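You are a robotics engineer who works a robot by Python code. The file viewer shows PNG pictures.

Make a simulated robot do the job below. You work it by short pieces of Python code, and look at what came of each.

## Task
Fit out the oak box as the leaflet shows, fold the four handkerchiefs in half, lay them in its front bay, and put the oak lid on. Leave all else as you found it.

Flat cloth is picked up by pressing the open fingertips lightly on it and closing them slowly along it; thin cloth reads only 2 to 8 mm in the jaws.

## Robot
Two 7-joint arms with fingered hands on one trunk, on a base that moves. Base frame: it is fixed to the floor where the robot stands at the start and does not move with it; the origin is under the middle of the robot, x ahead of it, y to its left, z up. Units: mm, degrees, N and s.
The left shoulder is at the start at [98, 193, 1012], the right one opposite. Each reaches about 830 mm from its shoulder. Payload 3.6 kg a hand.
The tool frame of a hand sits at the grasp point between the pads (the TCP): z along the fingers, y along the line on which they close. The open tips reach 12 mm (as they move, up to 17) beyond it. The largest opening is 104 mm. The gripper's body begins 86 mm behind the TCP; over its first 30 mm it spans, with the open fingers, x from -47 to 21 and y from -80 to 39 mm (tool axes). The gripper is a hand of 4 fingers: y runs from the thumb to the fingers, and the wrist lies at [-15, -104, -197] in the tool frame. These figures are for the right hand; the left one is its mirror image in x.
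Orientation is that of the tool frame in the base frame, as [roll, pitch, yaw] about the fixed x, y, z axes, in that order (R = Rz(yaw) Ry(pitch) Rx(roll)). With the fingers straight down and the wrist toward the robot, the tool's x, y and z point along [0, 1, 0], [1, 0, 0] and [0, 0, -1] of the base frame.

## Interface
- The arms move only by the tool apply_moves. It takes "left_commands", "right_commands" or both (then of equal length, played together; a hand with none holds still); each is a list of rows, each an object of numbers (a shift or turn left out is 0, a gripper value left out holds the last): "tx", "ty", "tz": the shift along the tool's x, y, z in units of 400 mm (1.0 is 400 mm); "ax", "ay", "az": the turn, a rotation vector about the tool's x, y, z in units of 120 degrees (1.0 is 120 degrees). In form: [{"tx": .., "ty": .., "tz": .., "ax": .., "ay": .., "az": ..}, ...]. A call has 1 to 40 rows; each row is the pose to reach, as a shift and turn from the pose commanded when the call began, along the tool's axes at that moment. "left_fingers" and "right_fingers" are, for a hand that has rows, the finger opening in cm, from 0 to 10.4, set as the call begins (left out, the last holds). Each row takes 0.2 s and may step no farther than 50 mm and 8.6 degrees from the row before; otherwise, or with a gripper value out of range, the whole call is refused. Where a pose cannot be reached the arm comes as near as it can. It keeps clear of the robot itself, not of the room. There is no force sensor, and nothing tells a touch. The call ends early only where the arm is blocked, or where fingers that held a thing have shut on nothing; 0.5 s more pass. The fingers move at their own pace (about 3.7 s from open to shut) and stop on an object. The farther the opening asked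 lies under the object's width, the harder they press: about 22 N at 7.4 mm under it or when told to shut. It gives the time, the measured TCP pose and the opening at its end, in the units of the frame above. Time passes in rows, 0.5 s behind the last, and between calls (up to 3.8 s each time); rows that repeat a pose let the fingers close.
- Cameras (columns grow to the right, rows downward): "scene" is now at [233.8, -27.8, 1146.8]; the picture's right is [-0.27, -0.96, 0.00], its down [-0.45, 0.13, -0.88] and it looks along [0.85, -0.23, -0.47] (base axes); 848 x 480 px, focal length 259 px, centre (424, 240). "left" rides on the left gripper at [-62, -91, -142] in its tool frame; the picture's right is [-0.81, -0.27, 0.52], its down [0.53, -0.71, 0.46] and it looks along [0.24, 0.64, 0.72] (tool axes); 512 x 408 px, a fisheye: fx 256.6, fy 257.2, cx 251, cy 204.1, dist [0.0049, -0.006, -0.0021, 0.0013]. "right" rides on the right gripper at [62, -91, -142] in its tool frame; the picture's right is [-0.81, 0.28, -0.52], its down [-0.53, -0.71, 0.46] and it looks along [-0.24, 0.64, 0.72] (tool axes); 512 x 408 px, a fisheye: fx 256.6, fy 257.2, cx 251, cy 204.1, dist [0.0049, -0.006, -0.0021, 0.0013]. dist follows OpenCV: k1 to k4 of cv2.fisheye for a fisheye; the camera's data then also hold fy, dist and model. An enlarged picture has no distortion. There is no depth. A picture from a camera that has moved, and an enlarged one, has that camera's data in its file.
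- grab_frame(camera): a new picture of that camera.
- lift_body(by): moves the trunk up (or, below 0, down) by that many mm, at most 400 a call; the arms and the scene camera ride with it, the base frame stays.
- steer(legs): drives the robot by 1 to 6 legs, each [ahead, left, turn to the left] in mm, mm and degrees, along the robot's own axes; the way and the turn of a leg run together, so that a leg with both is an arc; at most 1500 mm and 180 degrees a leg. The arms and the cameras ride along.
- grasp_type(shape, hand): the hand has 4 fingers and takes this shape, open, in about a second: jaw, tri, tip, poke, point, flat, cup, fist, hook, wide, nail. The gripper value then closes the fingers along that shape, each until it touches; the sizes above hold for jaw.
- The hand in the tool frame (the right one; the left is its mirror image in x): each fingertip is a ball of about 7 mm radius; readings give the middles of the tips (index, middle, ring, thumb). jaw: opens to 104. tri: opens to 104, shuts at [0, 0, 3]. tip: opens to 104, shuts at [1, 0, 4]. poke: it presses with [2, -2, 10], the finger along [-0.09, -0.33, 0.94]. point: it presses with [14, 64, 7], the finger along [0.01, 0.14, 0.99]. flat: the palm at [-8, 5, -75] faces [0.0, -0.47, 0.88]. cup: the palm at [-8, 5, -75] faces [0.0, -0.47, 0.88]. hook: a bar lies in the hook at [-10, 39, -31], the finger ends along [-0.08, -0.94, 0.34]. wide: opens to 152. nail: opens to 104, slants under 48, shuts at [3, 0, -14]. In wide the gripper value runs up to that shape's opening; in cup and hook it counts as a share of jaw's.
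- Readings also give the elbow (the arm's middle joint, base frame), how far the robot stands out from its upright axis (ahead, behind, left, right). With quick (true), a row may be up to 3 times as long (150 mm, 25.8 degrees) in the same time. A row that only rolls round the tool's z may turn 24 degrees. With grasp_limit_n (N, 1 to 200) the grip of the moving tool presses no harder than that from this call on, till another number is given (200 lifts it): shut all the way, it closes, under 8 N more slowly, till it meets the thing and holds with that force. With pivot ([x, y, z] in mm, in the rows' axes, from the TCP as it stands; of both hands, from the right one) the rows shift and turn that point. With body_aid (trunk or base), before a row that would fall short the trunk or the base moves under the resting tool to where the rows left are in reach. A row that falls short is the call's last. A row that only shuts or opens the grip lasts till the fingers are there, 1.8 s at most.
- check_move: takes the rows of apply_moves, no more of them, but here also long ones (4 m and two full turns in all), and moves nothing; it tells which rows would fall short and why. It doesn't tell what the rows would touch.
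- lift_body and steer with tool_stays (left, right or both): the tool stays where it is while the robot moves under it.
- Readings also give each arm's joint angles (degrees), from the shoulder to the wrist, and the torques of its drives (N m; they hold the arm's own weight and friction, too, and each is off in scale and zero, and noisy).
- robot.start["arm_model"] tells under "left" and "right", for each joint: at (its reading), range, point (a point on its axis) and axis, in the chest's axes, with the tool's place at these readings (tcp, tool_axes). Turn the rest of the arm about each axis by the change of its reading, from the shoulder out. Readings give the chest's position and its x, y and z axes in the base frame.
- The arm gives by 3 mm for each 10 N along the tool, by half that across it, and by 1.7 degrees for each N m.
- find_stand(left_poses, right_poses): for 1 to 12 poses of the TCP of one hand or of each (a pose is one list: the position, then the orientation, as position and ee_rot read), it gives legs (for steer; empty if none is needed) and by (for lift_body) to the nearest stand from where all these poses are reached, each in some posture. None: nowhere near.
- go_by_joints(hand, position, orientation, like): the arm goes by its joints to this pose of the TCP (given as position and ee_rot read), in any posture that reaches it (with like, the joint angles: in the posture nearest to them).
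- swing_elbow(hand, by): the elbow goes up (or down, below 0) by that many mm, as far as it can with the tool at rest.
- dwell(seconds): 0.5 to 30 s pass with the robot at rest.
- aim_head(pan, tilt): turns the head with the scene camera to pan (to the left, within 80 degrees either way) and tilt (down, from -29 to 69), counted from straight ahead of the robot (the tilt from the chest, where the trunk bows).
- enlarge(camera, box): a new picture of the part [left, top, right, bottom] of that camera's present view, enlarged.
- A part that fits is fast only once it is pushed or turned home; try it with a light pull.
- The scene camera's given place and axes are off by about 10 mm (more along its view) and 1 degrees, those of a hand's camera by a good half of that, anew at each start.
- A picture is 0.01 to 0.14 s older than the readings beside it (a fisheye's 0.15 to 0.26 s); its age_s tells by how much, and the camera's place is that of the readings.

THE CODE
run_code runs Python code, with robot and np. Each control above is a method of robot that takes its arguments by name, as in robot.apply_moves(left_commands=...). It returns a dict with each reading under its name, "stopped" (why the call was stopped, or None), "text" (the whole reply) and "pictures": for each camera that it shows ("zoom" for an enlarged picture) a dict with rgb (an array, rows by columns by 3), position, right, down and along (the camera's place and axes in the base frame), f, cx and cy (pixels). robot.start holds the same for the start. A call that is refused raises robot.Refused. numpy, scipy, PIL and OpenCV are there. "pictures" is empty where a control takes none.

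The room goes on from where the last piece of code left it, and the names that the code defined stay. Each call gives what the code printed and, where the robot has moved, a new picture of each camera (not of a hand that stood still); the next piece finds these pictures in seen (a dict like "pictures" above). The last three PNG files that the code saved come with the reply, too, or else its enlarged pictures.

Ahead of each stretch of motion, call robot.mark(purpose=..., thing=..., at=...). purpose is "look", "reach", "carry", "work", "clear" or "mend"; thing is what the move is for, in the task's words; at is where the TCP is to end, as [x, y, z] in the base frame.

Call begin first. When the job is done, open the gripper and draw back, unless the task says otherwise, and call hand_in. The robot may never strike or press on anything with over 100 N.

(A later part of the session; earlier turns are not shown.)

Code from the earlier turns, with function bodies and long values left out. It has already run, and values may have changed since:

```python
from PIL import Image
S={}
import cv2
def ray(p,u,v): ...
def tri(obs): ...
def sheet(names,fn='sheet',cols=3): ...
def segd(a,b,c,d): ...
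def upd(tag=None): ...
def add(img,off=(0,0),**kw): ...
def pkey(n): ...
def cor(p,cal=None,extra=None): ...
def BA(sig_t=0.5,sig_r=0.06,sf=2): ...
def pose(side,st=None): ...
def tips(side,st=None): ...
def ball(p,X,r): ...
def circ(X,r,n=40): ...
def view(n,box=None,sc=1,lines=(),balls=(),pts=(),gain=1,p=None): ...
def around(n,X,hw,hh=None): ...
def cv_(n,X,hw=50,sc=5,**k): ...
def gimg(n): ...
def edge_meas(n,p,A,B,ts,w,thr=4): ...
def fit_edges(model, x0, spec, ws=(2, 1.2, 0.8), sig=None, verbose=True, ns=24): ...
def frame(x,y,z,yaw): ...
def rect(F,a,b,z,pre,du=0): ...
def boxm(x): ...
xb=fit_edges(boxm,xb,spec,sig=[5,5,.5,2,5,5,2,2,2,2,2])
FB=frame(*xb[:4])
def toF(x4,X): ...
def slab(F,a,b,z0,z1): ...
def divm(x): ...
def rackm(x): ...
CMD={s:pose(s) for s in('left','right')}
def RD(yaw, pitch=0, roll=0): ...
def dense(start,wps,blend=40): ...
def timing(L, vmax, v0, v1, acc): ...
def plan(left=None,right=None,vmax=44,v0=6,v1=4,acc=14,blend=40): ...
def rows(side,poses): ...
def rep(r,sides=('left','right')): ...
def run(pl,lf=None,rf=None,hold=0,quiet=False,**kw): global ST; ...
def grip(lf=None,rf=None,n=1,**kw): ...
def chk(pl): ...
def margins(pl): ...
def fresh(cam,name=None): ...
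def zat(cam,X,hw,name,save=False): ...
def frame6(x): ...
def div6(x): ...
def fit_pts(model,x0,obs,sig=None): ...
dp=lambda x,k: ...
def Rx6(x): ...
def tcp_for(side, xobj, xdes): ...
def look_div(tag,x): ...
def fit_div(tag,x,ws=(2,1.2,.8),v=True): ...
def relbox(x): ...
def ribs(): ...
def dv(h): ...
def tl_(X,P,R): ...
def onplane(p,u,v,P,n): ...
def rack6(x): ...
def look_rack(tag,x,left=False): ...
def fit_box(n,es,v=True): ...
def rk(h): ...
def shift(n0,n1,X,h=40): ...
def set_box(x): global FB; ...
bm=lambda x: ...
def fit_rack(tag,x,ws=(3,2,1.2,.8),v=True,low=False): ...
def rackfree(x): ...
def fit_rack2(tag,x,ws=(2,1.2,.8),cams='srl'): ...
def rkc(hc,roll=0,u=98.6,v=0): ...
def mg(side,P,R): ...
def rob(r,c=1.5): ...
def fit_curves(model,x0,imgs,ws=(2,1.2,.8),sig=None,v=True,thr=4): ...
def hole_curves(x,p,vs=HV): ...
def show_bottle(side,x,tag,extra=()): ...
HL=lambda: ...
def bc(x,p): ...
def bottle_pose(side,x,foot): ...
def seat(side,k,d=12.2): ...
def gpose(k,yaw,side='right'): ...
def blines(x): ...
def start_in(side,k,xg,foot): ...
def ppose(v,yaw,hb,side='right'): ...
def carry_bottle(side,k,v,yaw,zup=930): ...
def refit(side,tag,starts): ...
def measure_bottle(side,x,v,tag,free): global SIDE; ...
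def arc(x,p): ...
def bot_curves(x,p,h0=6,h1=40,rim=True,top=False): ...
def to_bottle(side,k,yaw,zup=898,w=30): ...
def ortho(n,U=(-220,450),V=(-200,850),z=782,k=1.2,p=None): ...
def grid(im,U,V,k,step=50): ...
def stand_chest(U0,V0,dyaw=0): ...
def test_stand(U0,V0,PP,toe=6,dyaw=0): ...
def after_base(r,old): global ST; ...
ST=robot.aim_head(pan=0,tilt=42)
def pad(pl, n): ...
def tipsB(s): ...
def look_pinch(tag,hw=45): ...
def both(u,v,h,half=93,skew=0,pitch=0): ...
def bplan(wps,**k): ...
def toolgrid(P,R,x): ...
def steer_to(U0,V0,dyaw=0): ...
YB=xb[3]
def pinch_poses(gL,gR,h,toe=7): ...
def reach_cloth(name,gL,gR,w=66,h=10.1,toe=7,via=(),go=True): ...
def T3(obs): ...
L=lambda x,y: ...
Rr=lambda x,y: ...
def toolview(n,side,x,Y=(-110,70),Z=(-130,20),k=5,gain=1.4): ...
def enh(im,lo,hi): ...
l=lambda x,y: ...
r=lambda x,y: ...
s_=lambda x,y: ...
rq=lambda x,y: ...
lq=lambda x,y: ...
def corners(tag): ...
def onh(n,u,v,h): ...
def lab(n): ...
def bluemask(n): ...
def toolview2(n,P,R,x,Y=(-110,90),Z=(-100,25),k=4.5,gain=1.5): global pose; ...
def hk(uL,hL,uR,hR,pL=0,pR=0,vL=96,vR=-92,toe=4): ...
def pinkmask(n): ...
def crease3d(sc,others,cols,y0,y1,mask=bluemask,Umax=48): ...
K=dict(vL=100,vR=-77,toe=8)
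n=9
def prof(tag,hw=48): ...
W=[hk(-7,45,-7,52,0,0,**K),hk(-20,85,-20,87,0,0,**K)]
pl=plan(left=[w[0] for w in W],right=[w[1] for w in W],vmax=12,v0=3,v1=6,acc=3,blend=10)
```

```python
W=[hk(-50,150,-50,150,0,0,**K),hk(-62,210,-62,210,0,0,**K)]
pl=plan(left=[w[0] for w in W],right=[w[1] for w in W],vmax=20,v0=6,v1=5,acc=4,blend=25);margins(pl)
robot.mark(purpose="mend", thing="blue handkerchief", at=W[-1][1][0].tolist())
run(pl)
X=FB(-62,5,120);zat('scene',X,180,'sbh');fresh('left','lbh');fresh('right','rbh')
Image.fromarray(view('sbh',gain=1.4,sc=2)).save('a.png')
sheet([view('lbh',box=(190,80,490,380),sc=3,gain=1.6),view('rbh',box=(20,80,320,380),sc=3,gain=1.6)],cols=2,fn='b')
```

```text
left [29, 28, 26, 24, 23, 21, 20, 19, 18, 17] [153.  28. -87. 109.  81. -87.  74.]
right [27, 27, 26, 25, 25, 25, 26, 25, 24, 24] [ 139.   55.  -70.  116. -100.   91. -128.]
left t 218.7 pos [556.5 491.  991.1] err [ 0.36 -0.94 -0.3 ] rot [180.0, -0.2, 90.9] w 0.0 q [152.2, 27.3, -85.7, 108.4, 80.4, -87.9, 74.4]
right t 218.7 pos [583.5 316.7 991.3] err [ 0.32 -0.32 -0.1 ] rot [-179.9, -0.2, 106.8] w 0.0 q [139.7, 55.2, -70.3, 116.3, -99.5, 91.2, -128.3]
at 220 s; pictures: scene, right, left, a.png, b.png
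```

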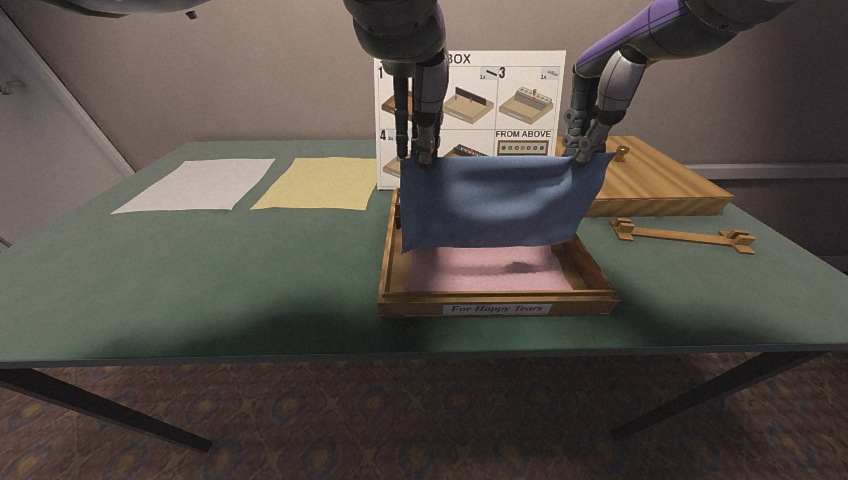

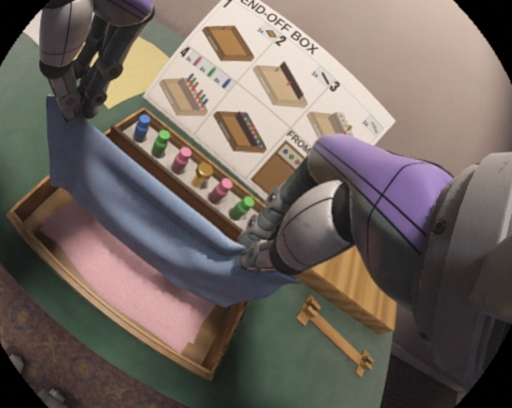

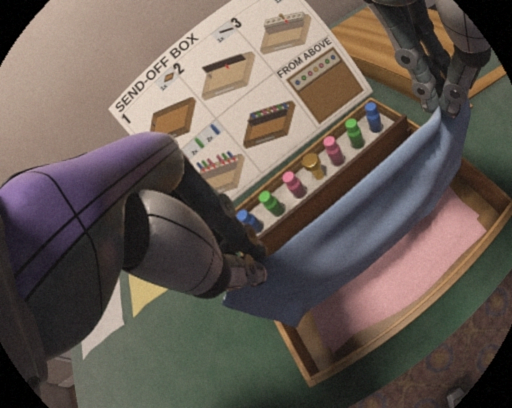

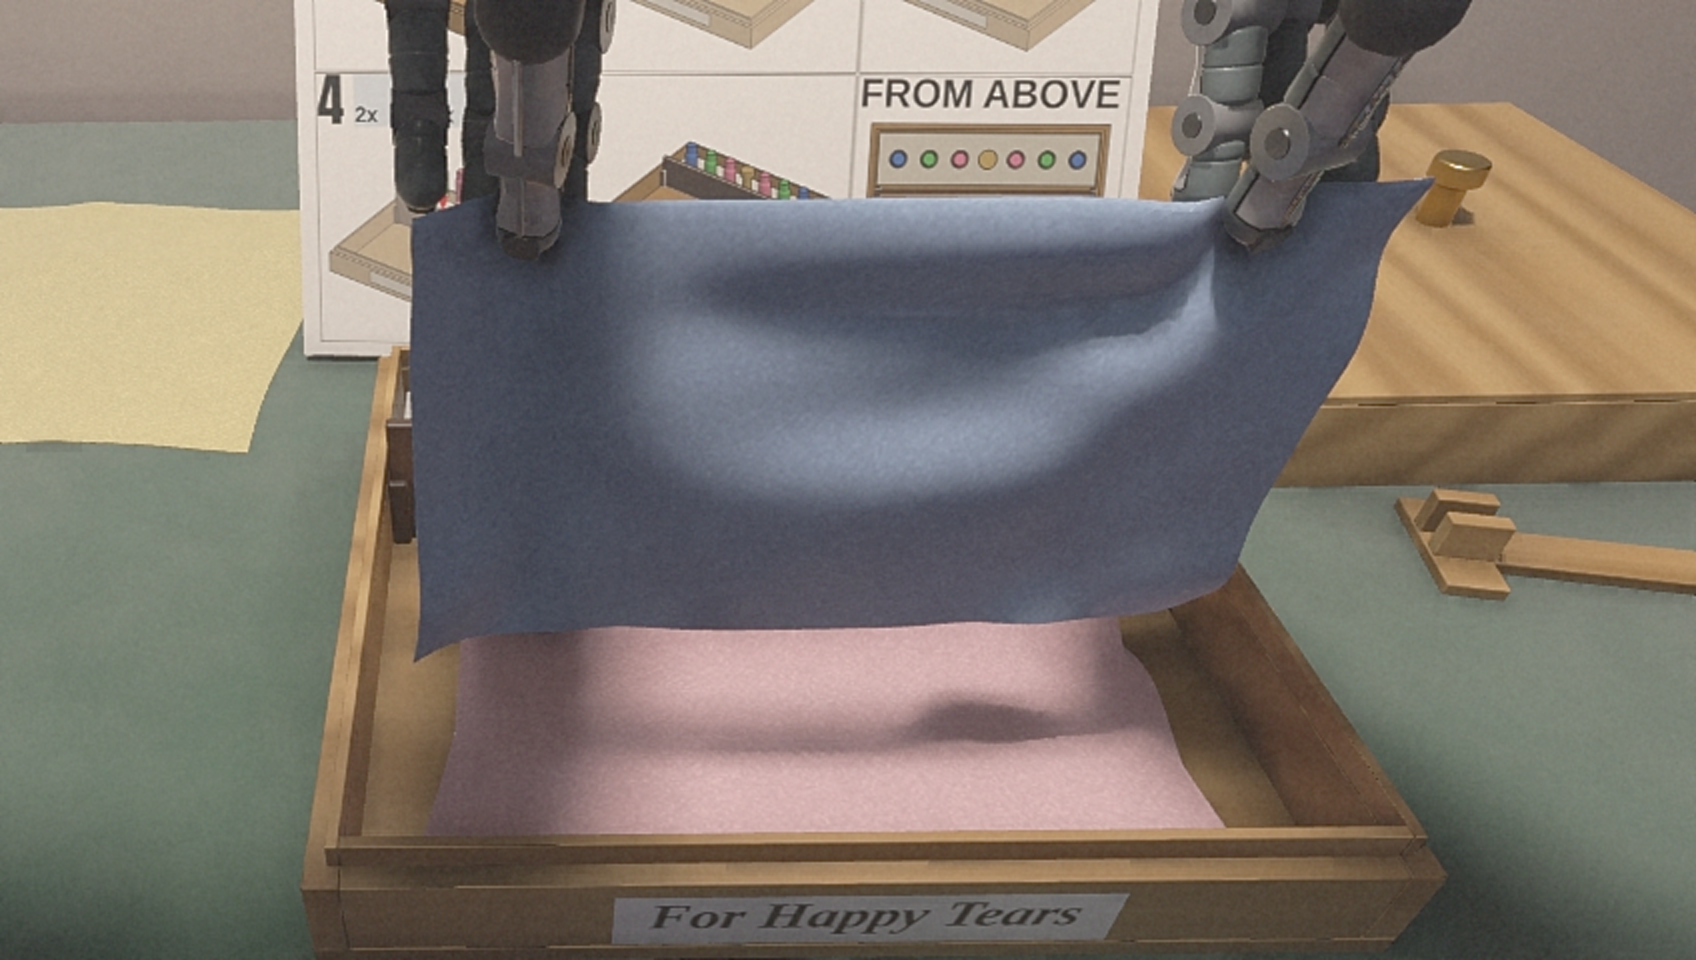

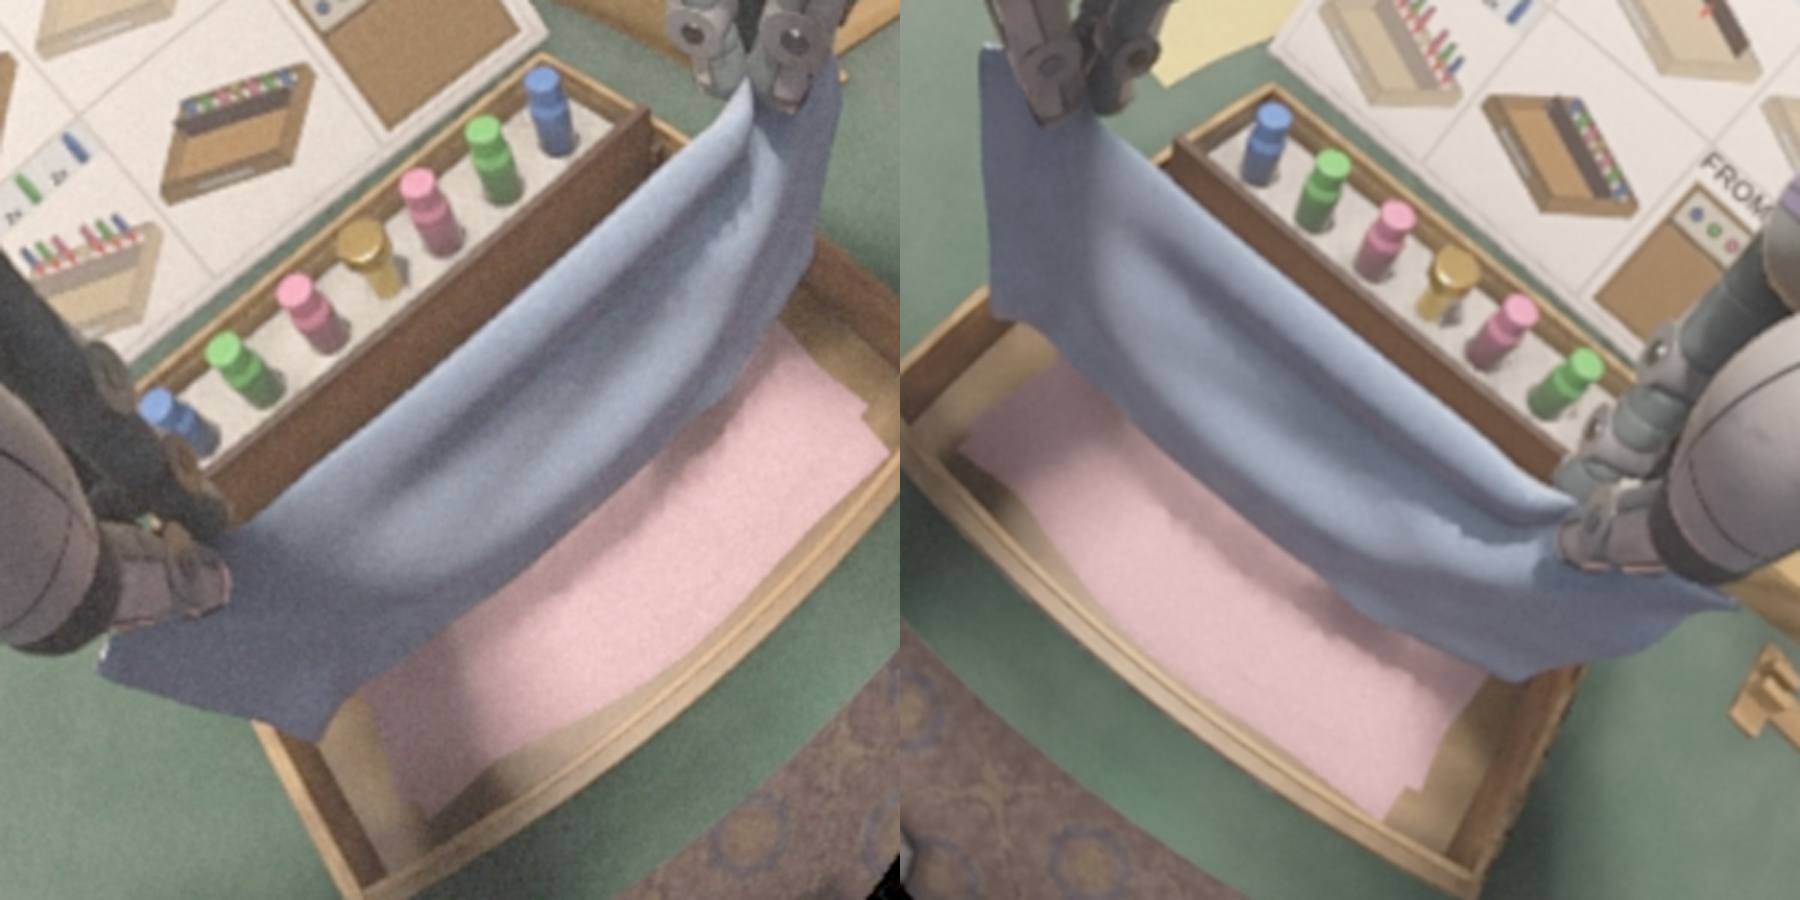

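```python
L=lambda x,y:('lbh',190+x/3,80+y/3);Rr=lambda x,y:('rbh',20+(x-900)/3,80+y/3);Sx=lambda x,y:('sbh',x/2,y/2)
print('near-left',T3([Sx(414,662),L(316,741),Rr(994,316)]))
print('near-right',T3([Sx(1228,585),L(812,262),Rr(1520,682)]))
print('fold R',T3([Sx(1433,179),Rr(1738,607)]))
print('fold L',T3([Sx(413,220),L(99,670),Rr(982,48)]))
def hp(u,v,h,half=88.5,toe=8,pitch=0):return (FB(u,v+half,h),RD(YB-toe,pitch)),(FB(u,v-half,h),RD(YB+toe,pitch))
def hplan(wps,**k):
    W=[hp(*w) for w in wps];return plan(left=[w[0] for w in W],right=[w[1] for w in W],**k)
margins(hplan([(-62,200,210),(-62,370,210),(-50,370,160),(0,370,110),(-20,370,20)],vmax=60))
for V0 in(175,250):print(V0,test_stand(-575,V0,[(-62,370,210),(-62,370,160),(0,370,110),(-20,370,12),(-45,370,10)]))
```

```text
near-left (array([-77. , 137. ,  61.9]), [1.4, 1.4, 0.6])
near-right (array([ -62.3, -123.9,   77.8]), [0.5, 1.2, 1.2])
fold R (array([ -62.7, -121.8,  211. ]), [0.5, 0.5])
fold L (array([-75.6, 126.8, 208.4]), [0.1, 0.4, 0.3])
left [18, 18, 18, 19, 19, 20, 20, 22, 27, 31, 35, 37, 39, 39] [130.  79. -96. 105.  75. -52.  24.]
right [23, 22, 21, 20, 19, 19, 20, 16, 16, 16, 16, 16, 16, 16] [ 129.   -7.  -94.   79. -124.   79.  -98.]
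175 [(19, 18), (22, 19), (29, 27), (31, 29), (25, 26)]
250 [(19, 17), (22, 19), (29, 27), (26, 30), (20, 27)]
at 220 s; pictures: none, as the robot has not moved
```

```python
def onV(n,u,v,V):
    o,d=ray(cor(n),u,v);o_=toF(xb,o);d_=toF(xb,o+d)-o_;return np.round(o_+d_*((V-o_[1])/d_[1]),1)
print('left end before',onV('pL1',(1397-870)/1.7,710/1.7,127),'after',onV('pL2',384/1.7,348/1.7,127))
print('right end before',onV('pR1',428/1.7,664/1.7,-127),'after',onV('pR2',(1445-870)/1.7,310/1.7,-127))
U=(-200,420);V=(200,820)
Image.fromarray(grid(ortho('m44',U,V,z=xb[2]+.5,k=2.5),U,V,2.5,step=20)).save('a.png')
```

```text
left end before [  4.3 127.   26.9] after [  0.2 127.   32.9]
right end before [   0.8 -127.    35.3] after [   0.2 -127.    35.8]
at 220 s; pictures: a.png
```

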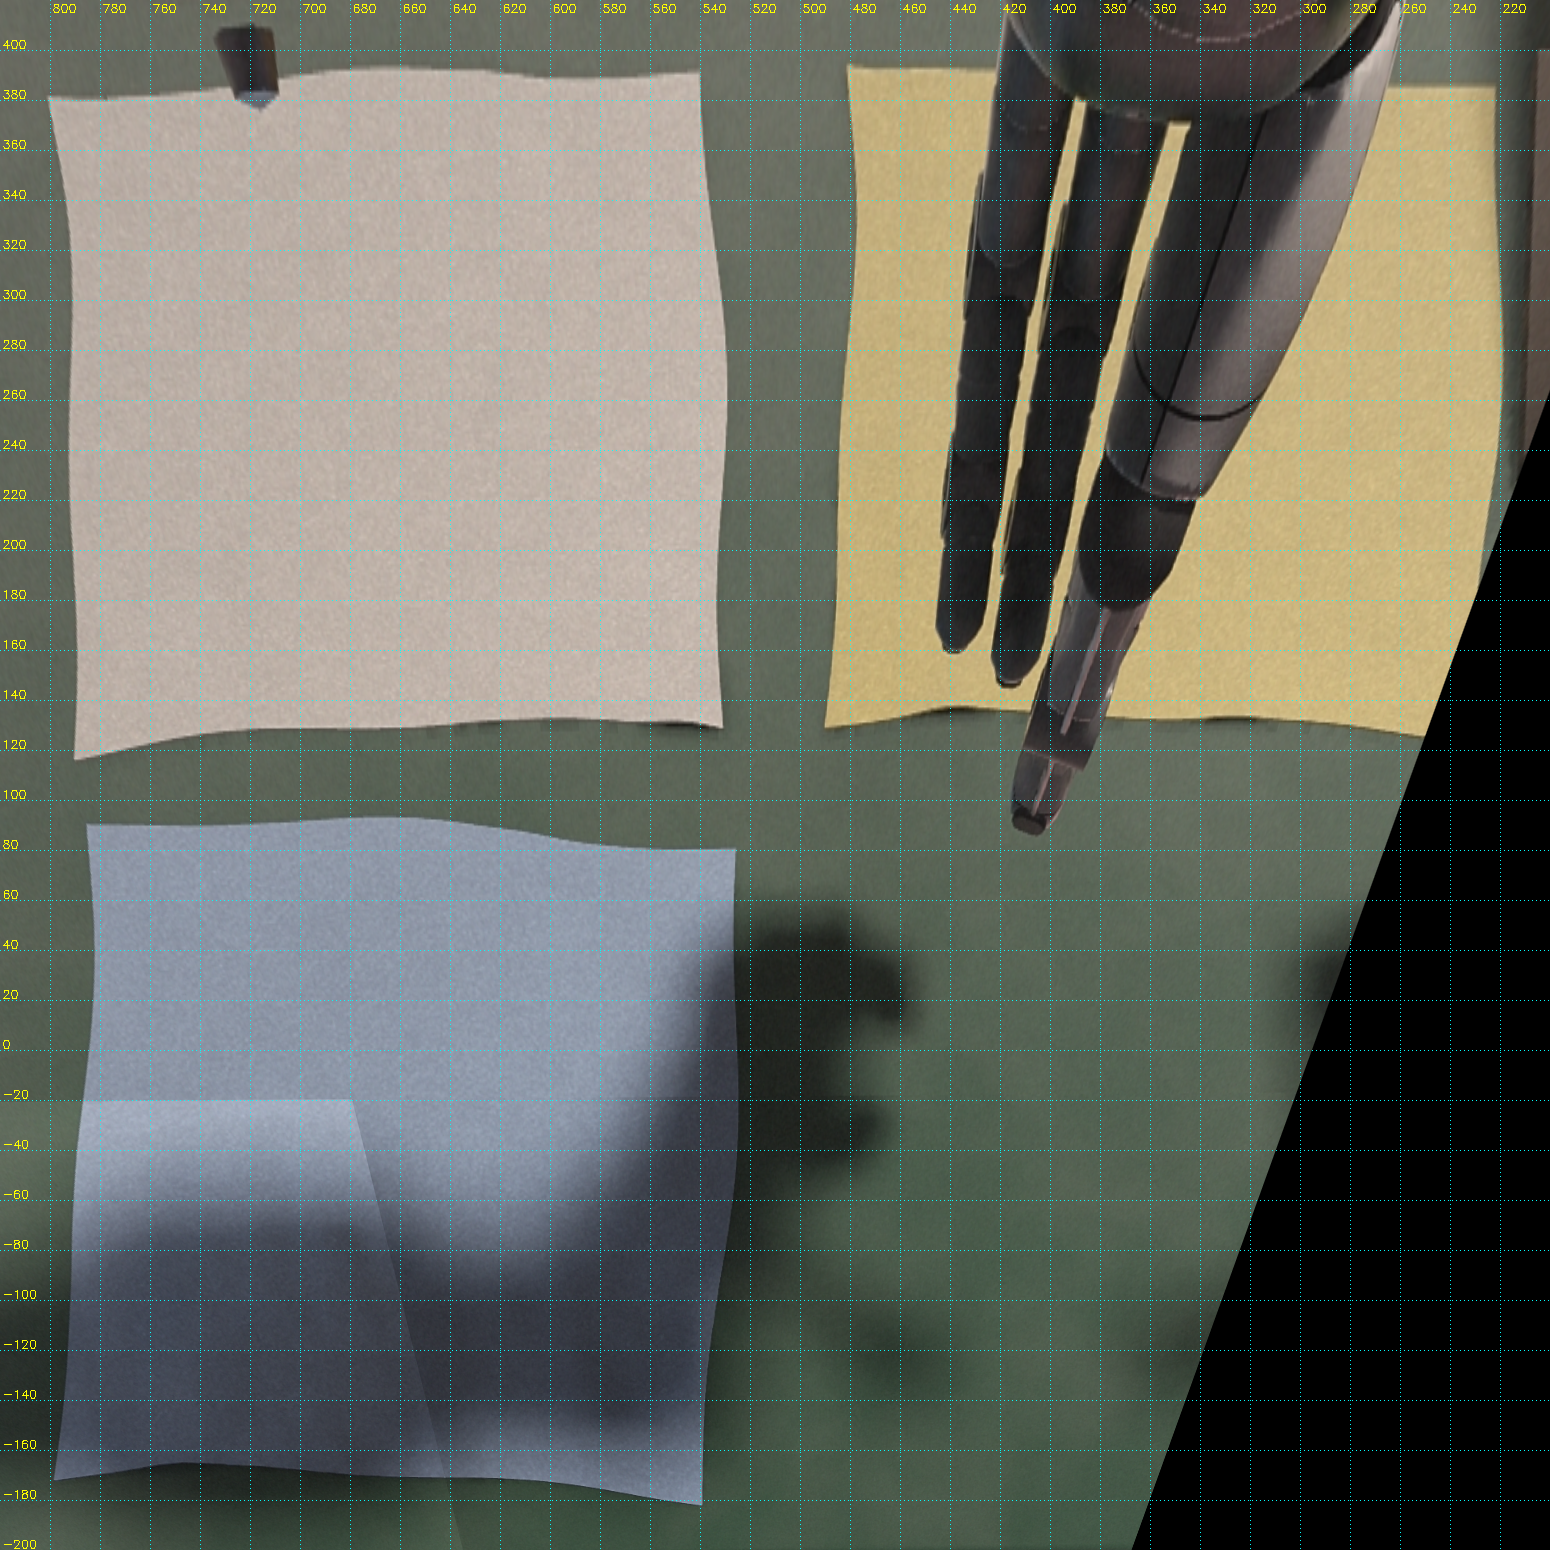

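```python
v=8
pl=hplan([(20,v,208),(33,v,182),(38,v,156)],vmax=26,v0=6,v1=8,acc=5,blend=25)
keep=dict(CMD)
for s in pl:CMD[s]=pl[s][-1]
p2=hplan([(12,v,127),(-16,v,98),(-46,v,68),(-72,v,43),(-89,v,28)],vmax=15,v0=9,v1=3,acc=4,blend=15)
CMD.update(keep)
pl={s:pl[s]+p2[s] for s in pl};margins(pl)
robot.mark(purpose="carry", thing="blue handkerchief", at=pl['right'][-1][0].tolist())
run(pl)
zat('scene',FB(-30,0,30),125,'sc');Image.fromarray(view('sc',gain=1.5,sc=2)).save('a.png')
zat('right',FB(0,40,15),110,'rc');zat('left',FB(0,-40,15),110,'lc')
sheet([view('lc',gain=1.6,sc=1.7),view('rc',gain=1.6,sc=1.7)],cols=2,fn='b')
```

```text
left [18, 19, 19, 20, 21, 23, 24, 25, 26, 27, 27, 28, 28, 29, 30, 30, 31, 30, 27, 25, 23, 22, 21, 20] [135.  28. -99. 124.  55. -82.  93.]
right [24, 25, 26, 27, 29, 31, 32, 33, 34, 35, 36, 36, 35, 32, 29, 26, 24, 21, 19, 16, 14, 13, 12, 11] [ 118.   65.  -82.  133. -125.   75. -117.]
left t 225.4 pos [530.6 483.9 809.1] err [ 0.61 -0.46 -0.3 ] rot [180.0, -0.1, 90.9] w 0.0 q [134.9, 28.1, -98.9, 123.5, 55.2, -81.9, 92.5]
right t 225.4 pos [557.  308.9 809.8] err [-0.04 -0.54  0.4 ] rot [-179.9, -0.2, 106.8] w 0.0 q [117.7, 64.8, -80.3, 132.7, -124.5, 74.9, -117.4]
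at 225 s; pictures: scene, right, left, a.png, b.png
```

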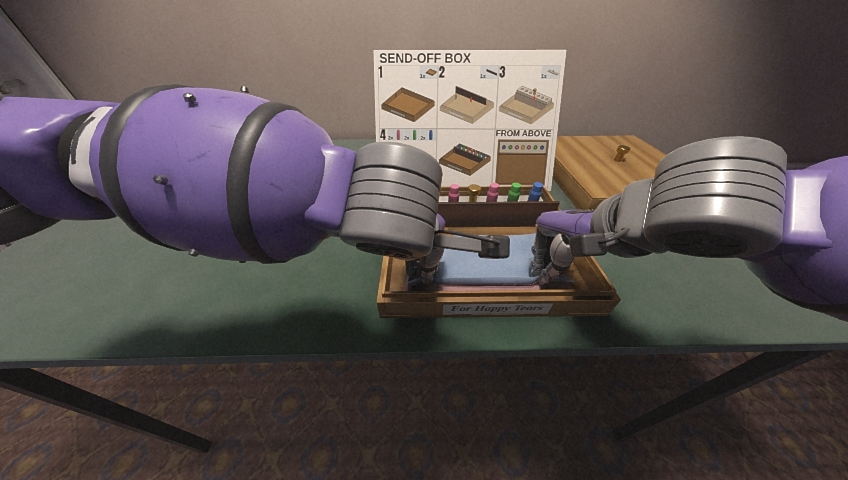

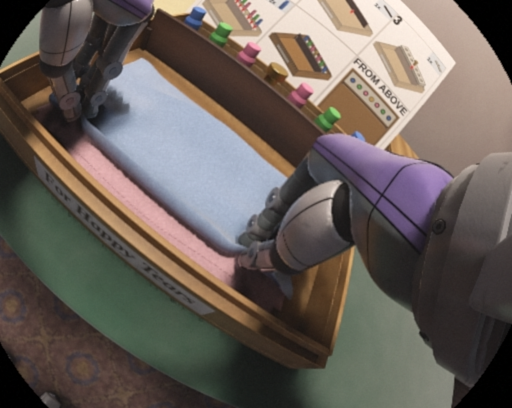

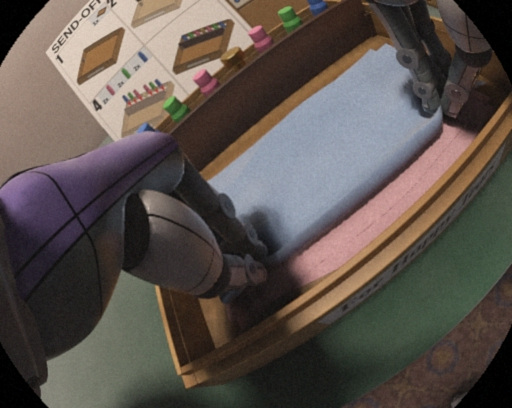

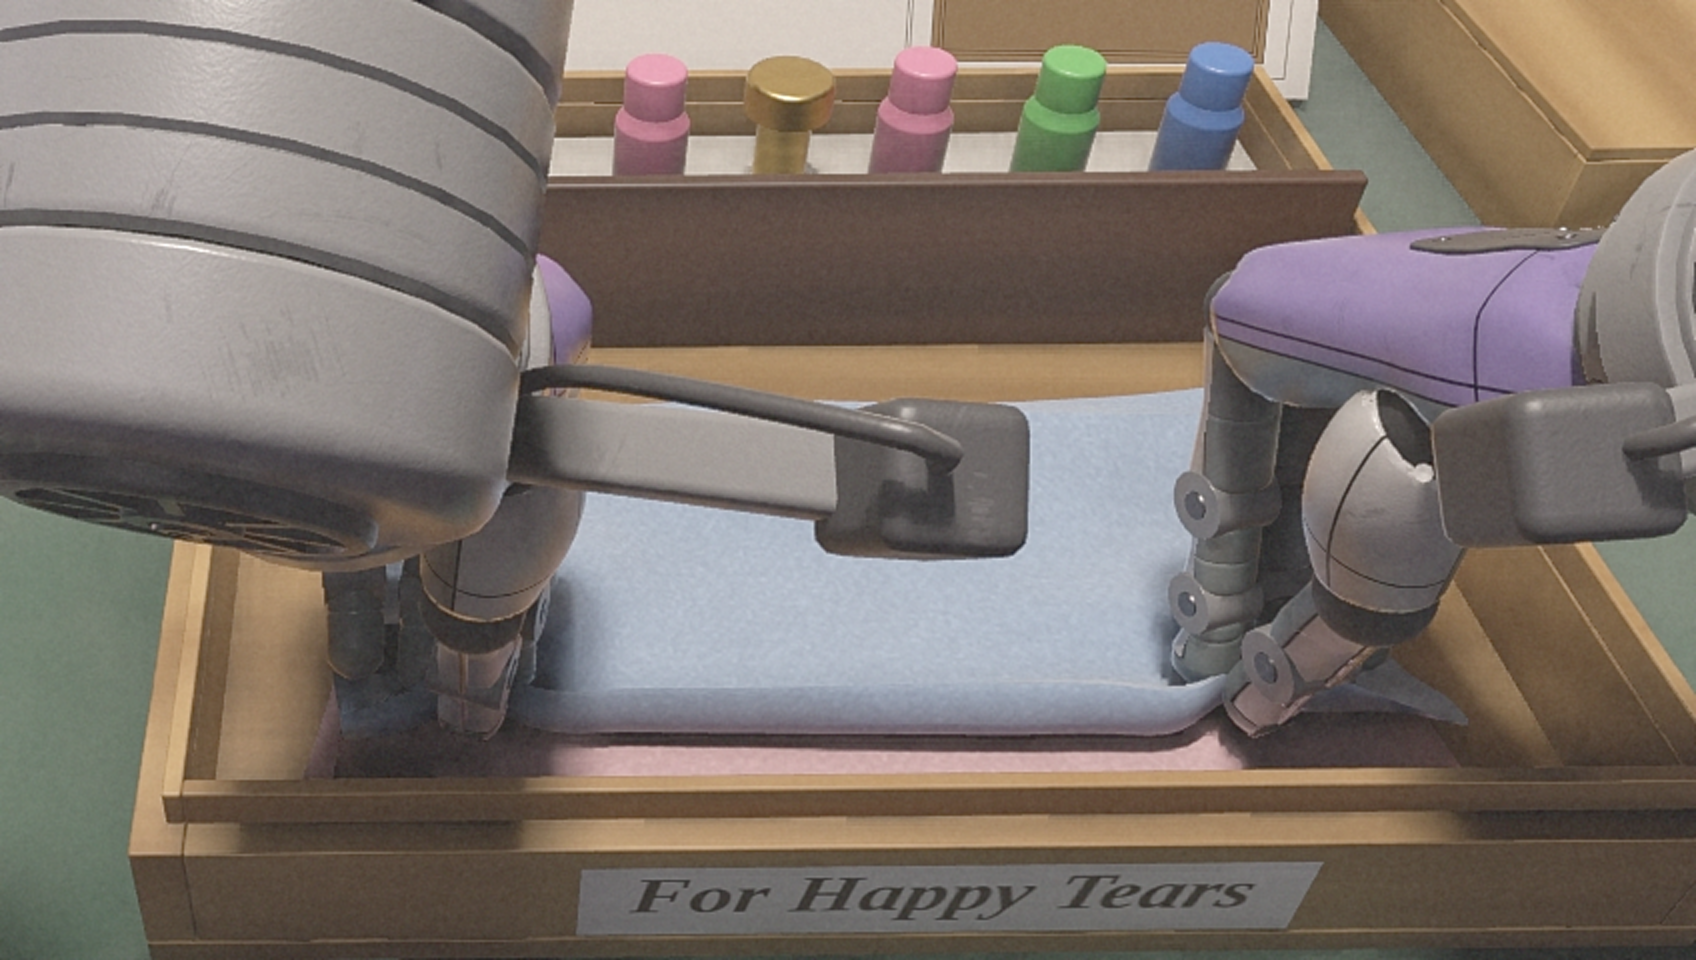

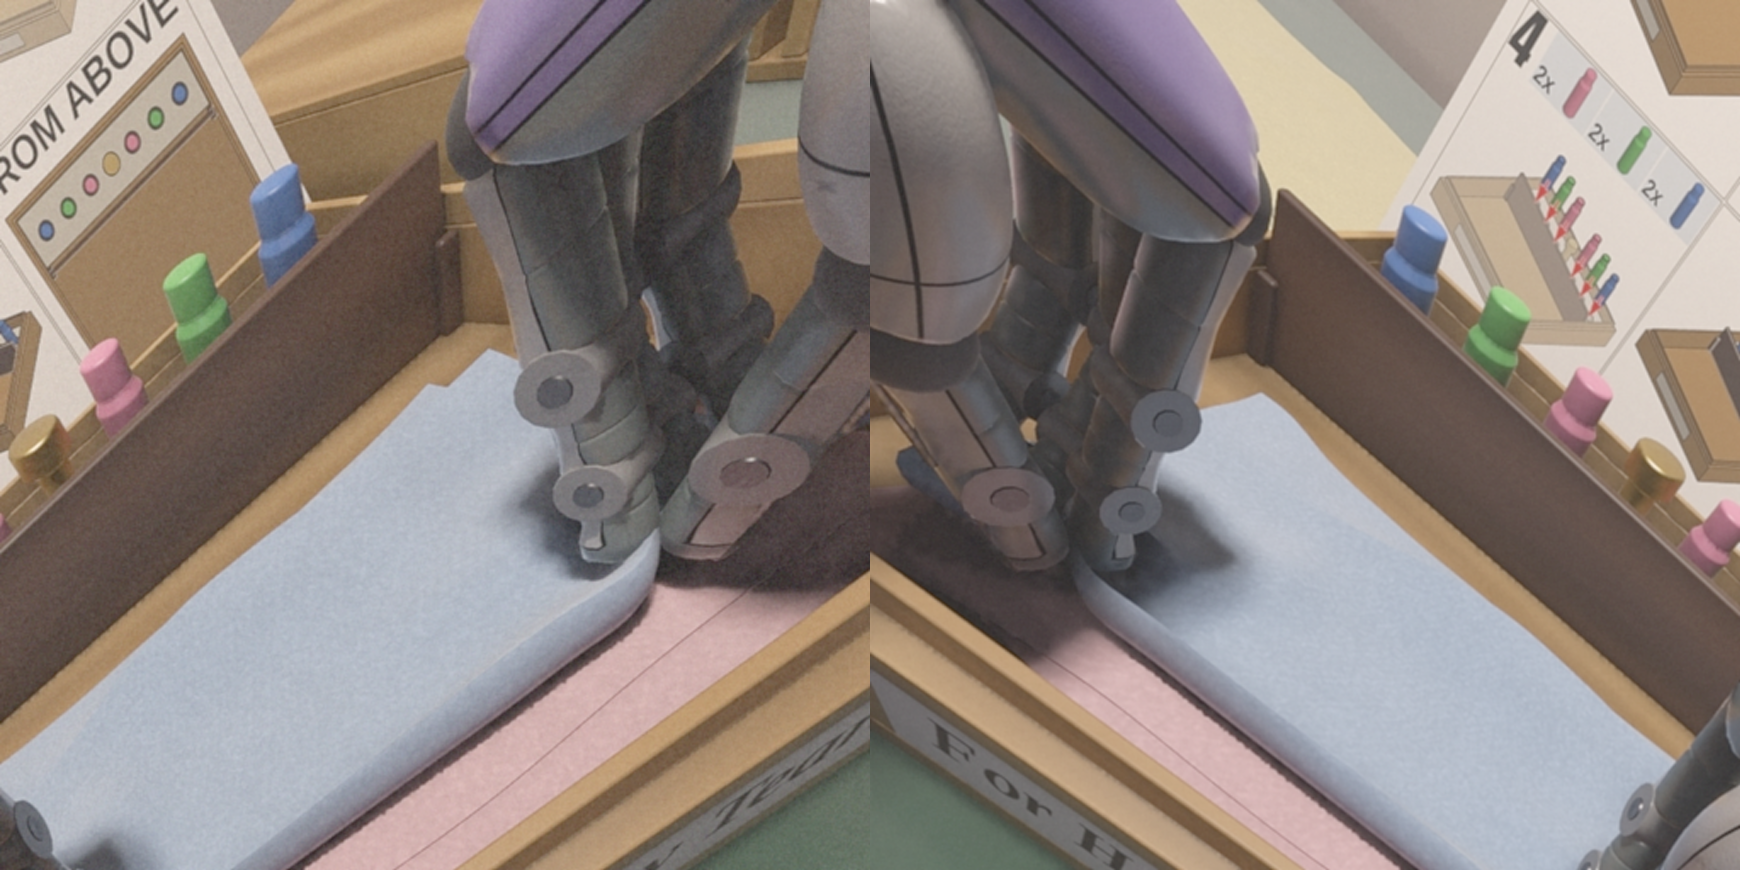

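```python
print(onh('lc',428/1.7,384/1.7,12),onh('lc',489/1.7,350/1.7,12),onh('rc',(1261-870)/1.7,393/1.7,10),onh('rc',(1430-870)/1.7,560/1.7,10),onh('rc',(1310-870)/1.7,520/1.7,12))
zat('right',FB(0,100,12),40,'rq');zat('left',FB(5,-105,12),40,'lq')
sheet([enh(view('rq',sc=1.7),40,190),enh(view('lq',sc=1.7),30,180)],cols=2,fn='a')
```

```text
[  26.1 -119.    12. ] [  17.6 -136.6   12. ] [ 30.2 133.5  10. ] [19.2 44.3 10. ] [-10.7  78.1  12. ]
at 225 s; pictures: a.png
```

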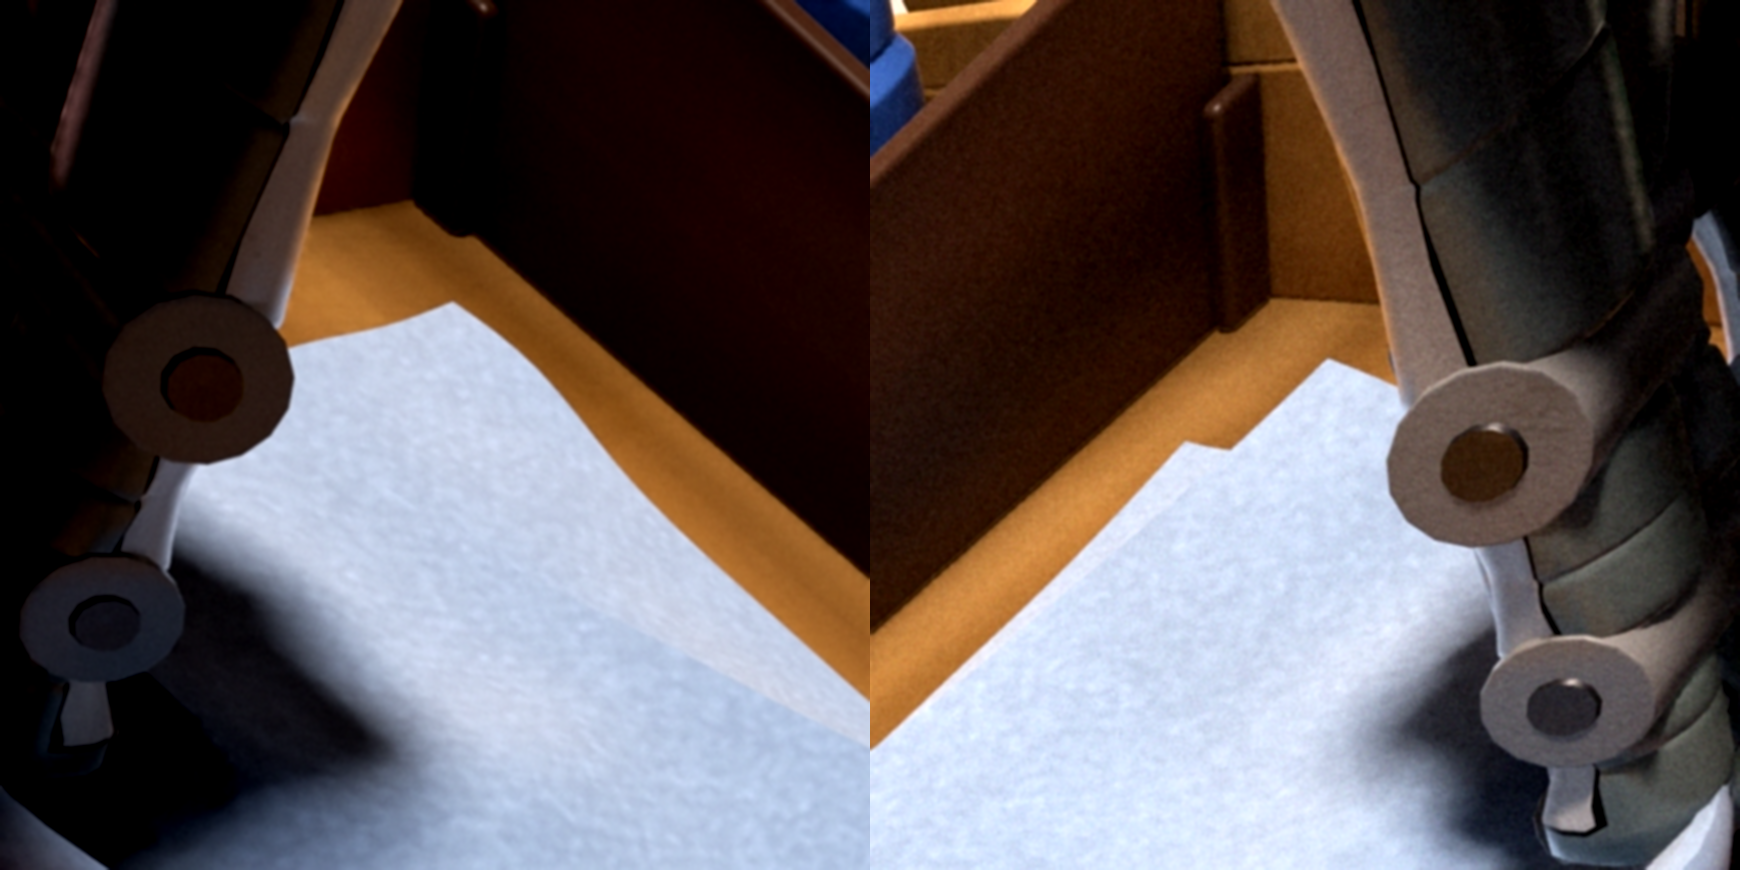

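```python
def st(im,lo,hi,s=1.5):
    g=cv2.GaussianBlur(im.astype(np.float32),(0,0),s);return np.clip((g-np.array(lo))/(np.array(hi)-np.array(lo))*255,0,255).astype(np.uint8)
zat('right',FB(-15,70,14),48,'rq');zat('left',FB(-5,50,14),60,'lq')
a=view('rq',sc=1.8);b=view('lq',sc=1.8)
def auto(im):
    m=(im[...,2].astype(int)>im[...,0]*1.1)&(im[...,2]>110);g=cv2.GaussianBlur(im.astype(np.float32),(0,0),3)
    lo=np.percentile(g[m],8,axis=0);hi=np.percentile(g[m],99.5,axis=0);return st(im,lo,hi,2.5)
sheet([auto(a),auto(b)],cols=2,fn='a')
```

```text
at 225 s; pictures: a.png
```

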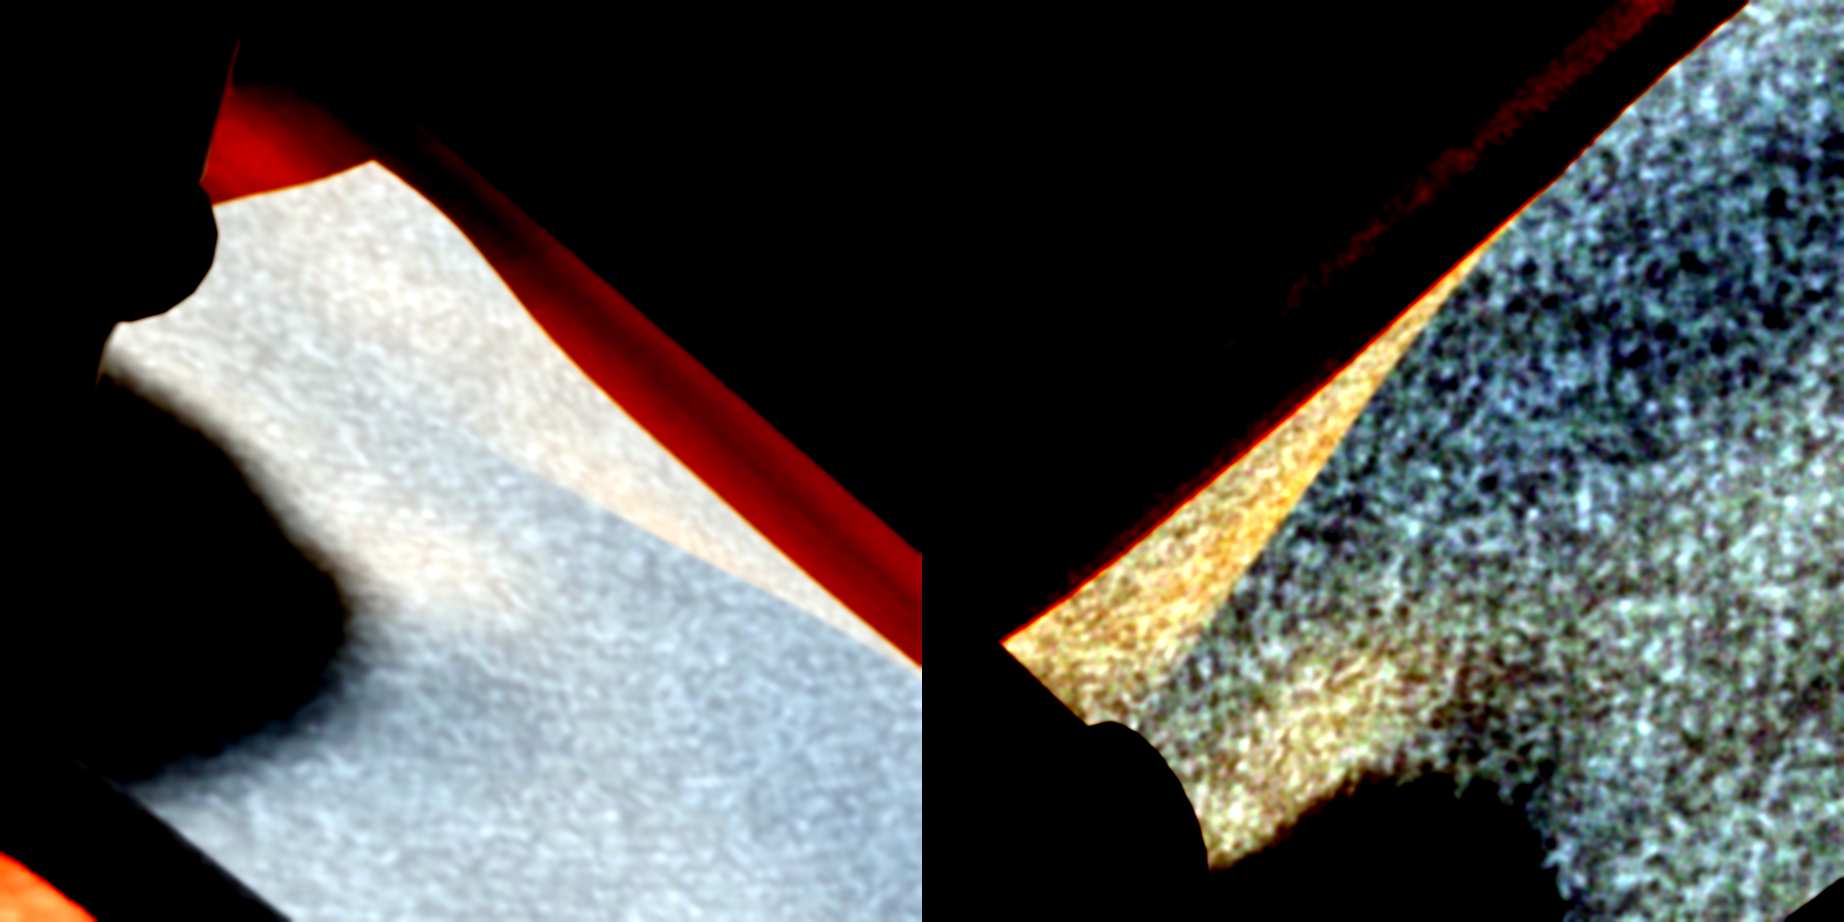

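```python
def curve3d(na,A,nb,B):
    B=np.array(B,float);t=np.linspace(0,len(B)-1,200);Bd=np.c_[np.interp(t,range(len(B)),B[:,0]),np.interp(t,range(len(B)),B[:,1])]
    for a in A:
        best=min((tri([(cor(na),*a),(cor(nb),*b)]) for b in Bd),key=lambda r:r[1][0]);print(np.round(toF(xb,best[0]),1),best[1])
A=np.array([(420,425),(480,455),(600,510),(750,590),(900,660)])/1.8;B=np.array([(1160-922,690),(1200-922,630),(1280-922,520),(1380-922,390),(1480-922,265),(1560-922,175),(1750-922,0)])/1.8
curve3d('rq',A,'lq',B);print('outer')
A=np.array([(560,345),(700,475),(820,580)])/1.8;B=np.array([(1002-922,642),(1150-922,538),(1300-922,415),(1480-922,255),(1560-922,175)])/1.8
curve3d('rq',A,'lq',B)
zat('left',FB(-70,130,20),55,'lq2');zat('scene',FB(-70,125,20),45,'sq2')
sheet([view('lq2',sc=1.5,gain=2),view('sq2',sc=1.2,gain=2)],cols=2,fn='a');im=Image.open('a.png');im.resize((im.size[0]*9//10,im.size[1]*9//10)).save('a.png')
```

```text
[-24.4  81.8  26.7] [1.5, 1.5]
[-4.3 86.5 10.2] [0.5, 0.5]
[ 4.5 73.3  8.4] [0.0, 0.0]
[ 7.2 50.6 12.7] [0.0, 0.0]
[-14.7  21.   37.4] [0.0, 0.0]
outer
[ 43.8 107.7  -3.7] [0.0, 0.0]
[102.7 107.2 -50. ] [0.0, 0.0]
[ 265.5  135.7 -174.2] [0.0, 0.0]
at 225 s; pictures: a.png
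```

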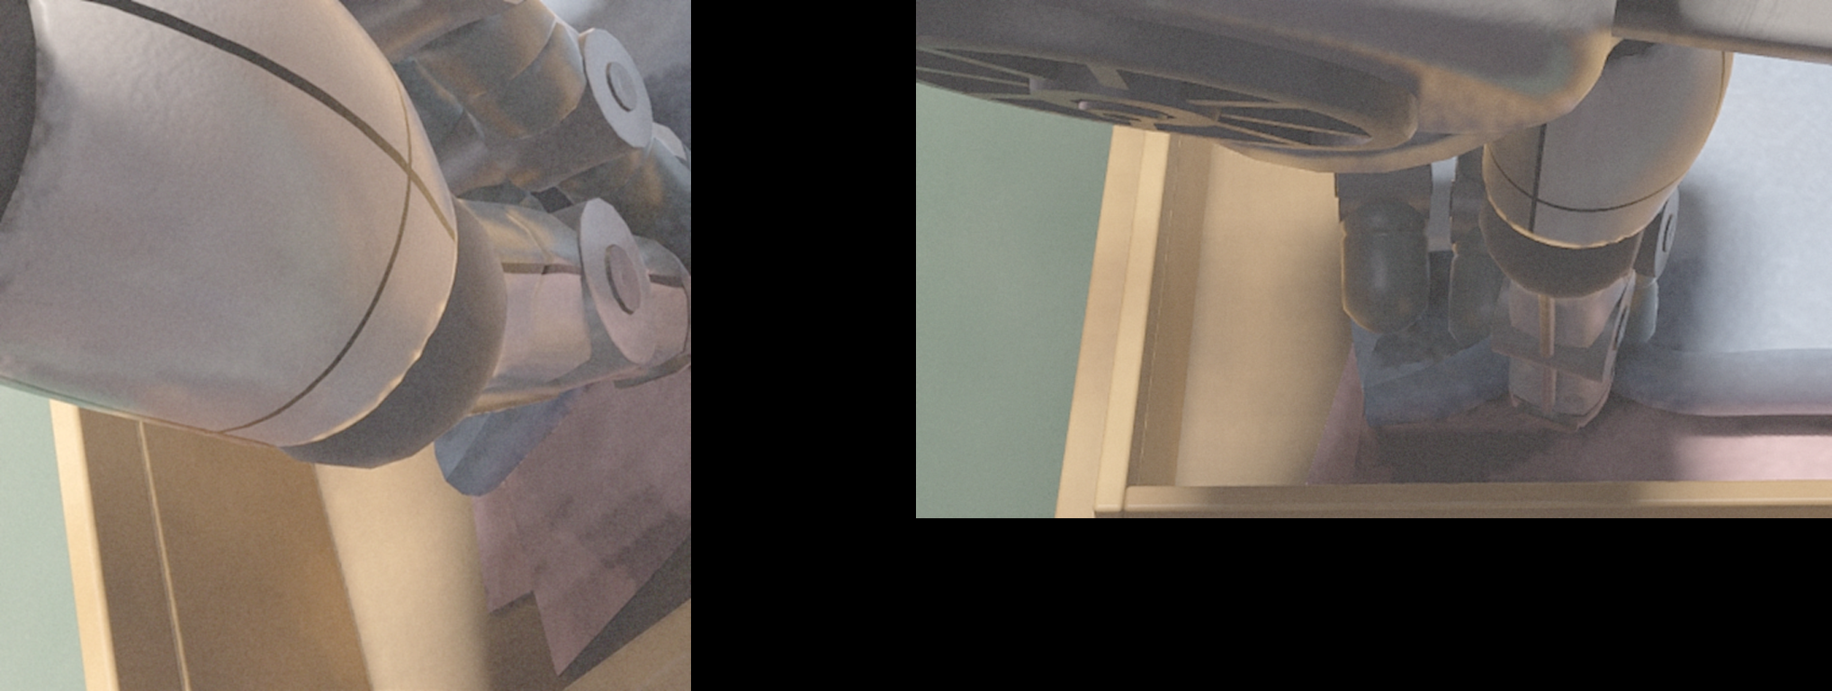

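```python
def avg(cam,X,hw,name,n=10):
    A=[]
    for i in range(n):p=zat(cam,X,hw,name);A.append(p['rgb'].astype(np.float32))
    p['f32']=np.mean(A,0);p['rgb']=p['f32'].round().astype(np.uint8);return np.std(A,0).mean()
print(avg('right',FB(-10,95,14),34,'rq'))
g=S['rq']['f32'];g=cv2.GaussianBlur(g,(0,0),1.2)
m=(g[...,2]>g[...,0]*1.08)&(g[...,2]>100)
r=g[...,0]/g[...,2];lum=g.mean(2)
def sc_(x,a=3,b=99):lo,hi=np.percentile(x[m],[a,b]);return cv2.resize(np.clip((x-lo)/(hi-lo)*255,0,255).astype(np.uint8),None,fx=1.8,fy=1.8)
Image.fromarray(np.hstack([sc_(r),sc_(lum,25,99.5)])).save('a.png')
```

```text
7.3850994
at 225 s; pictures: a.png
```

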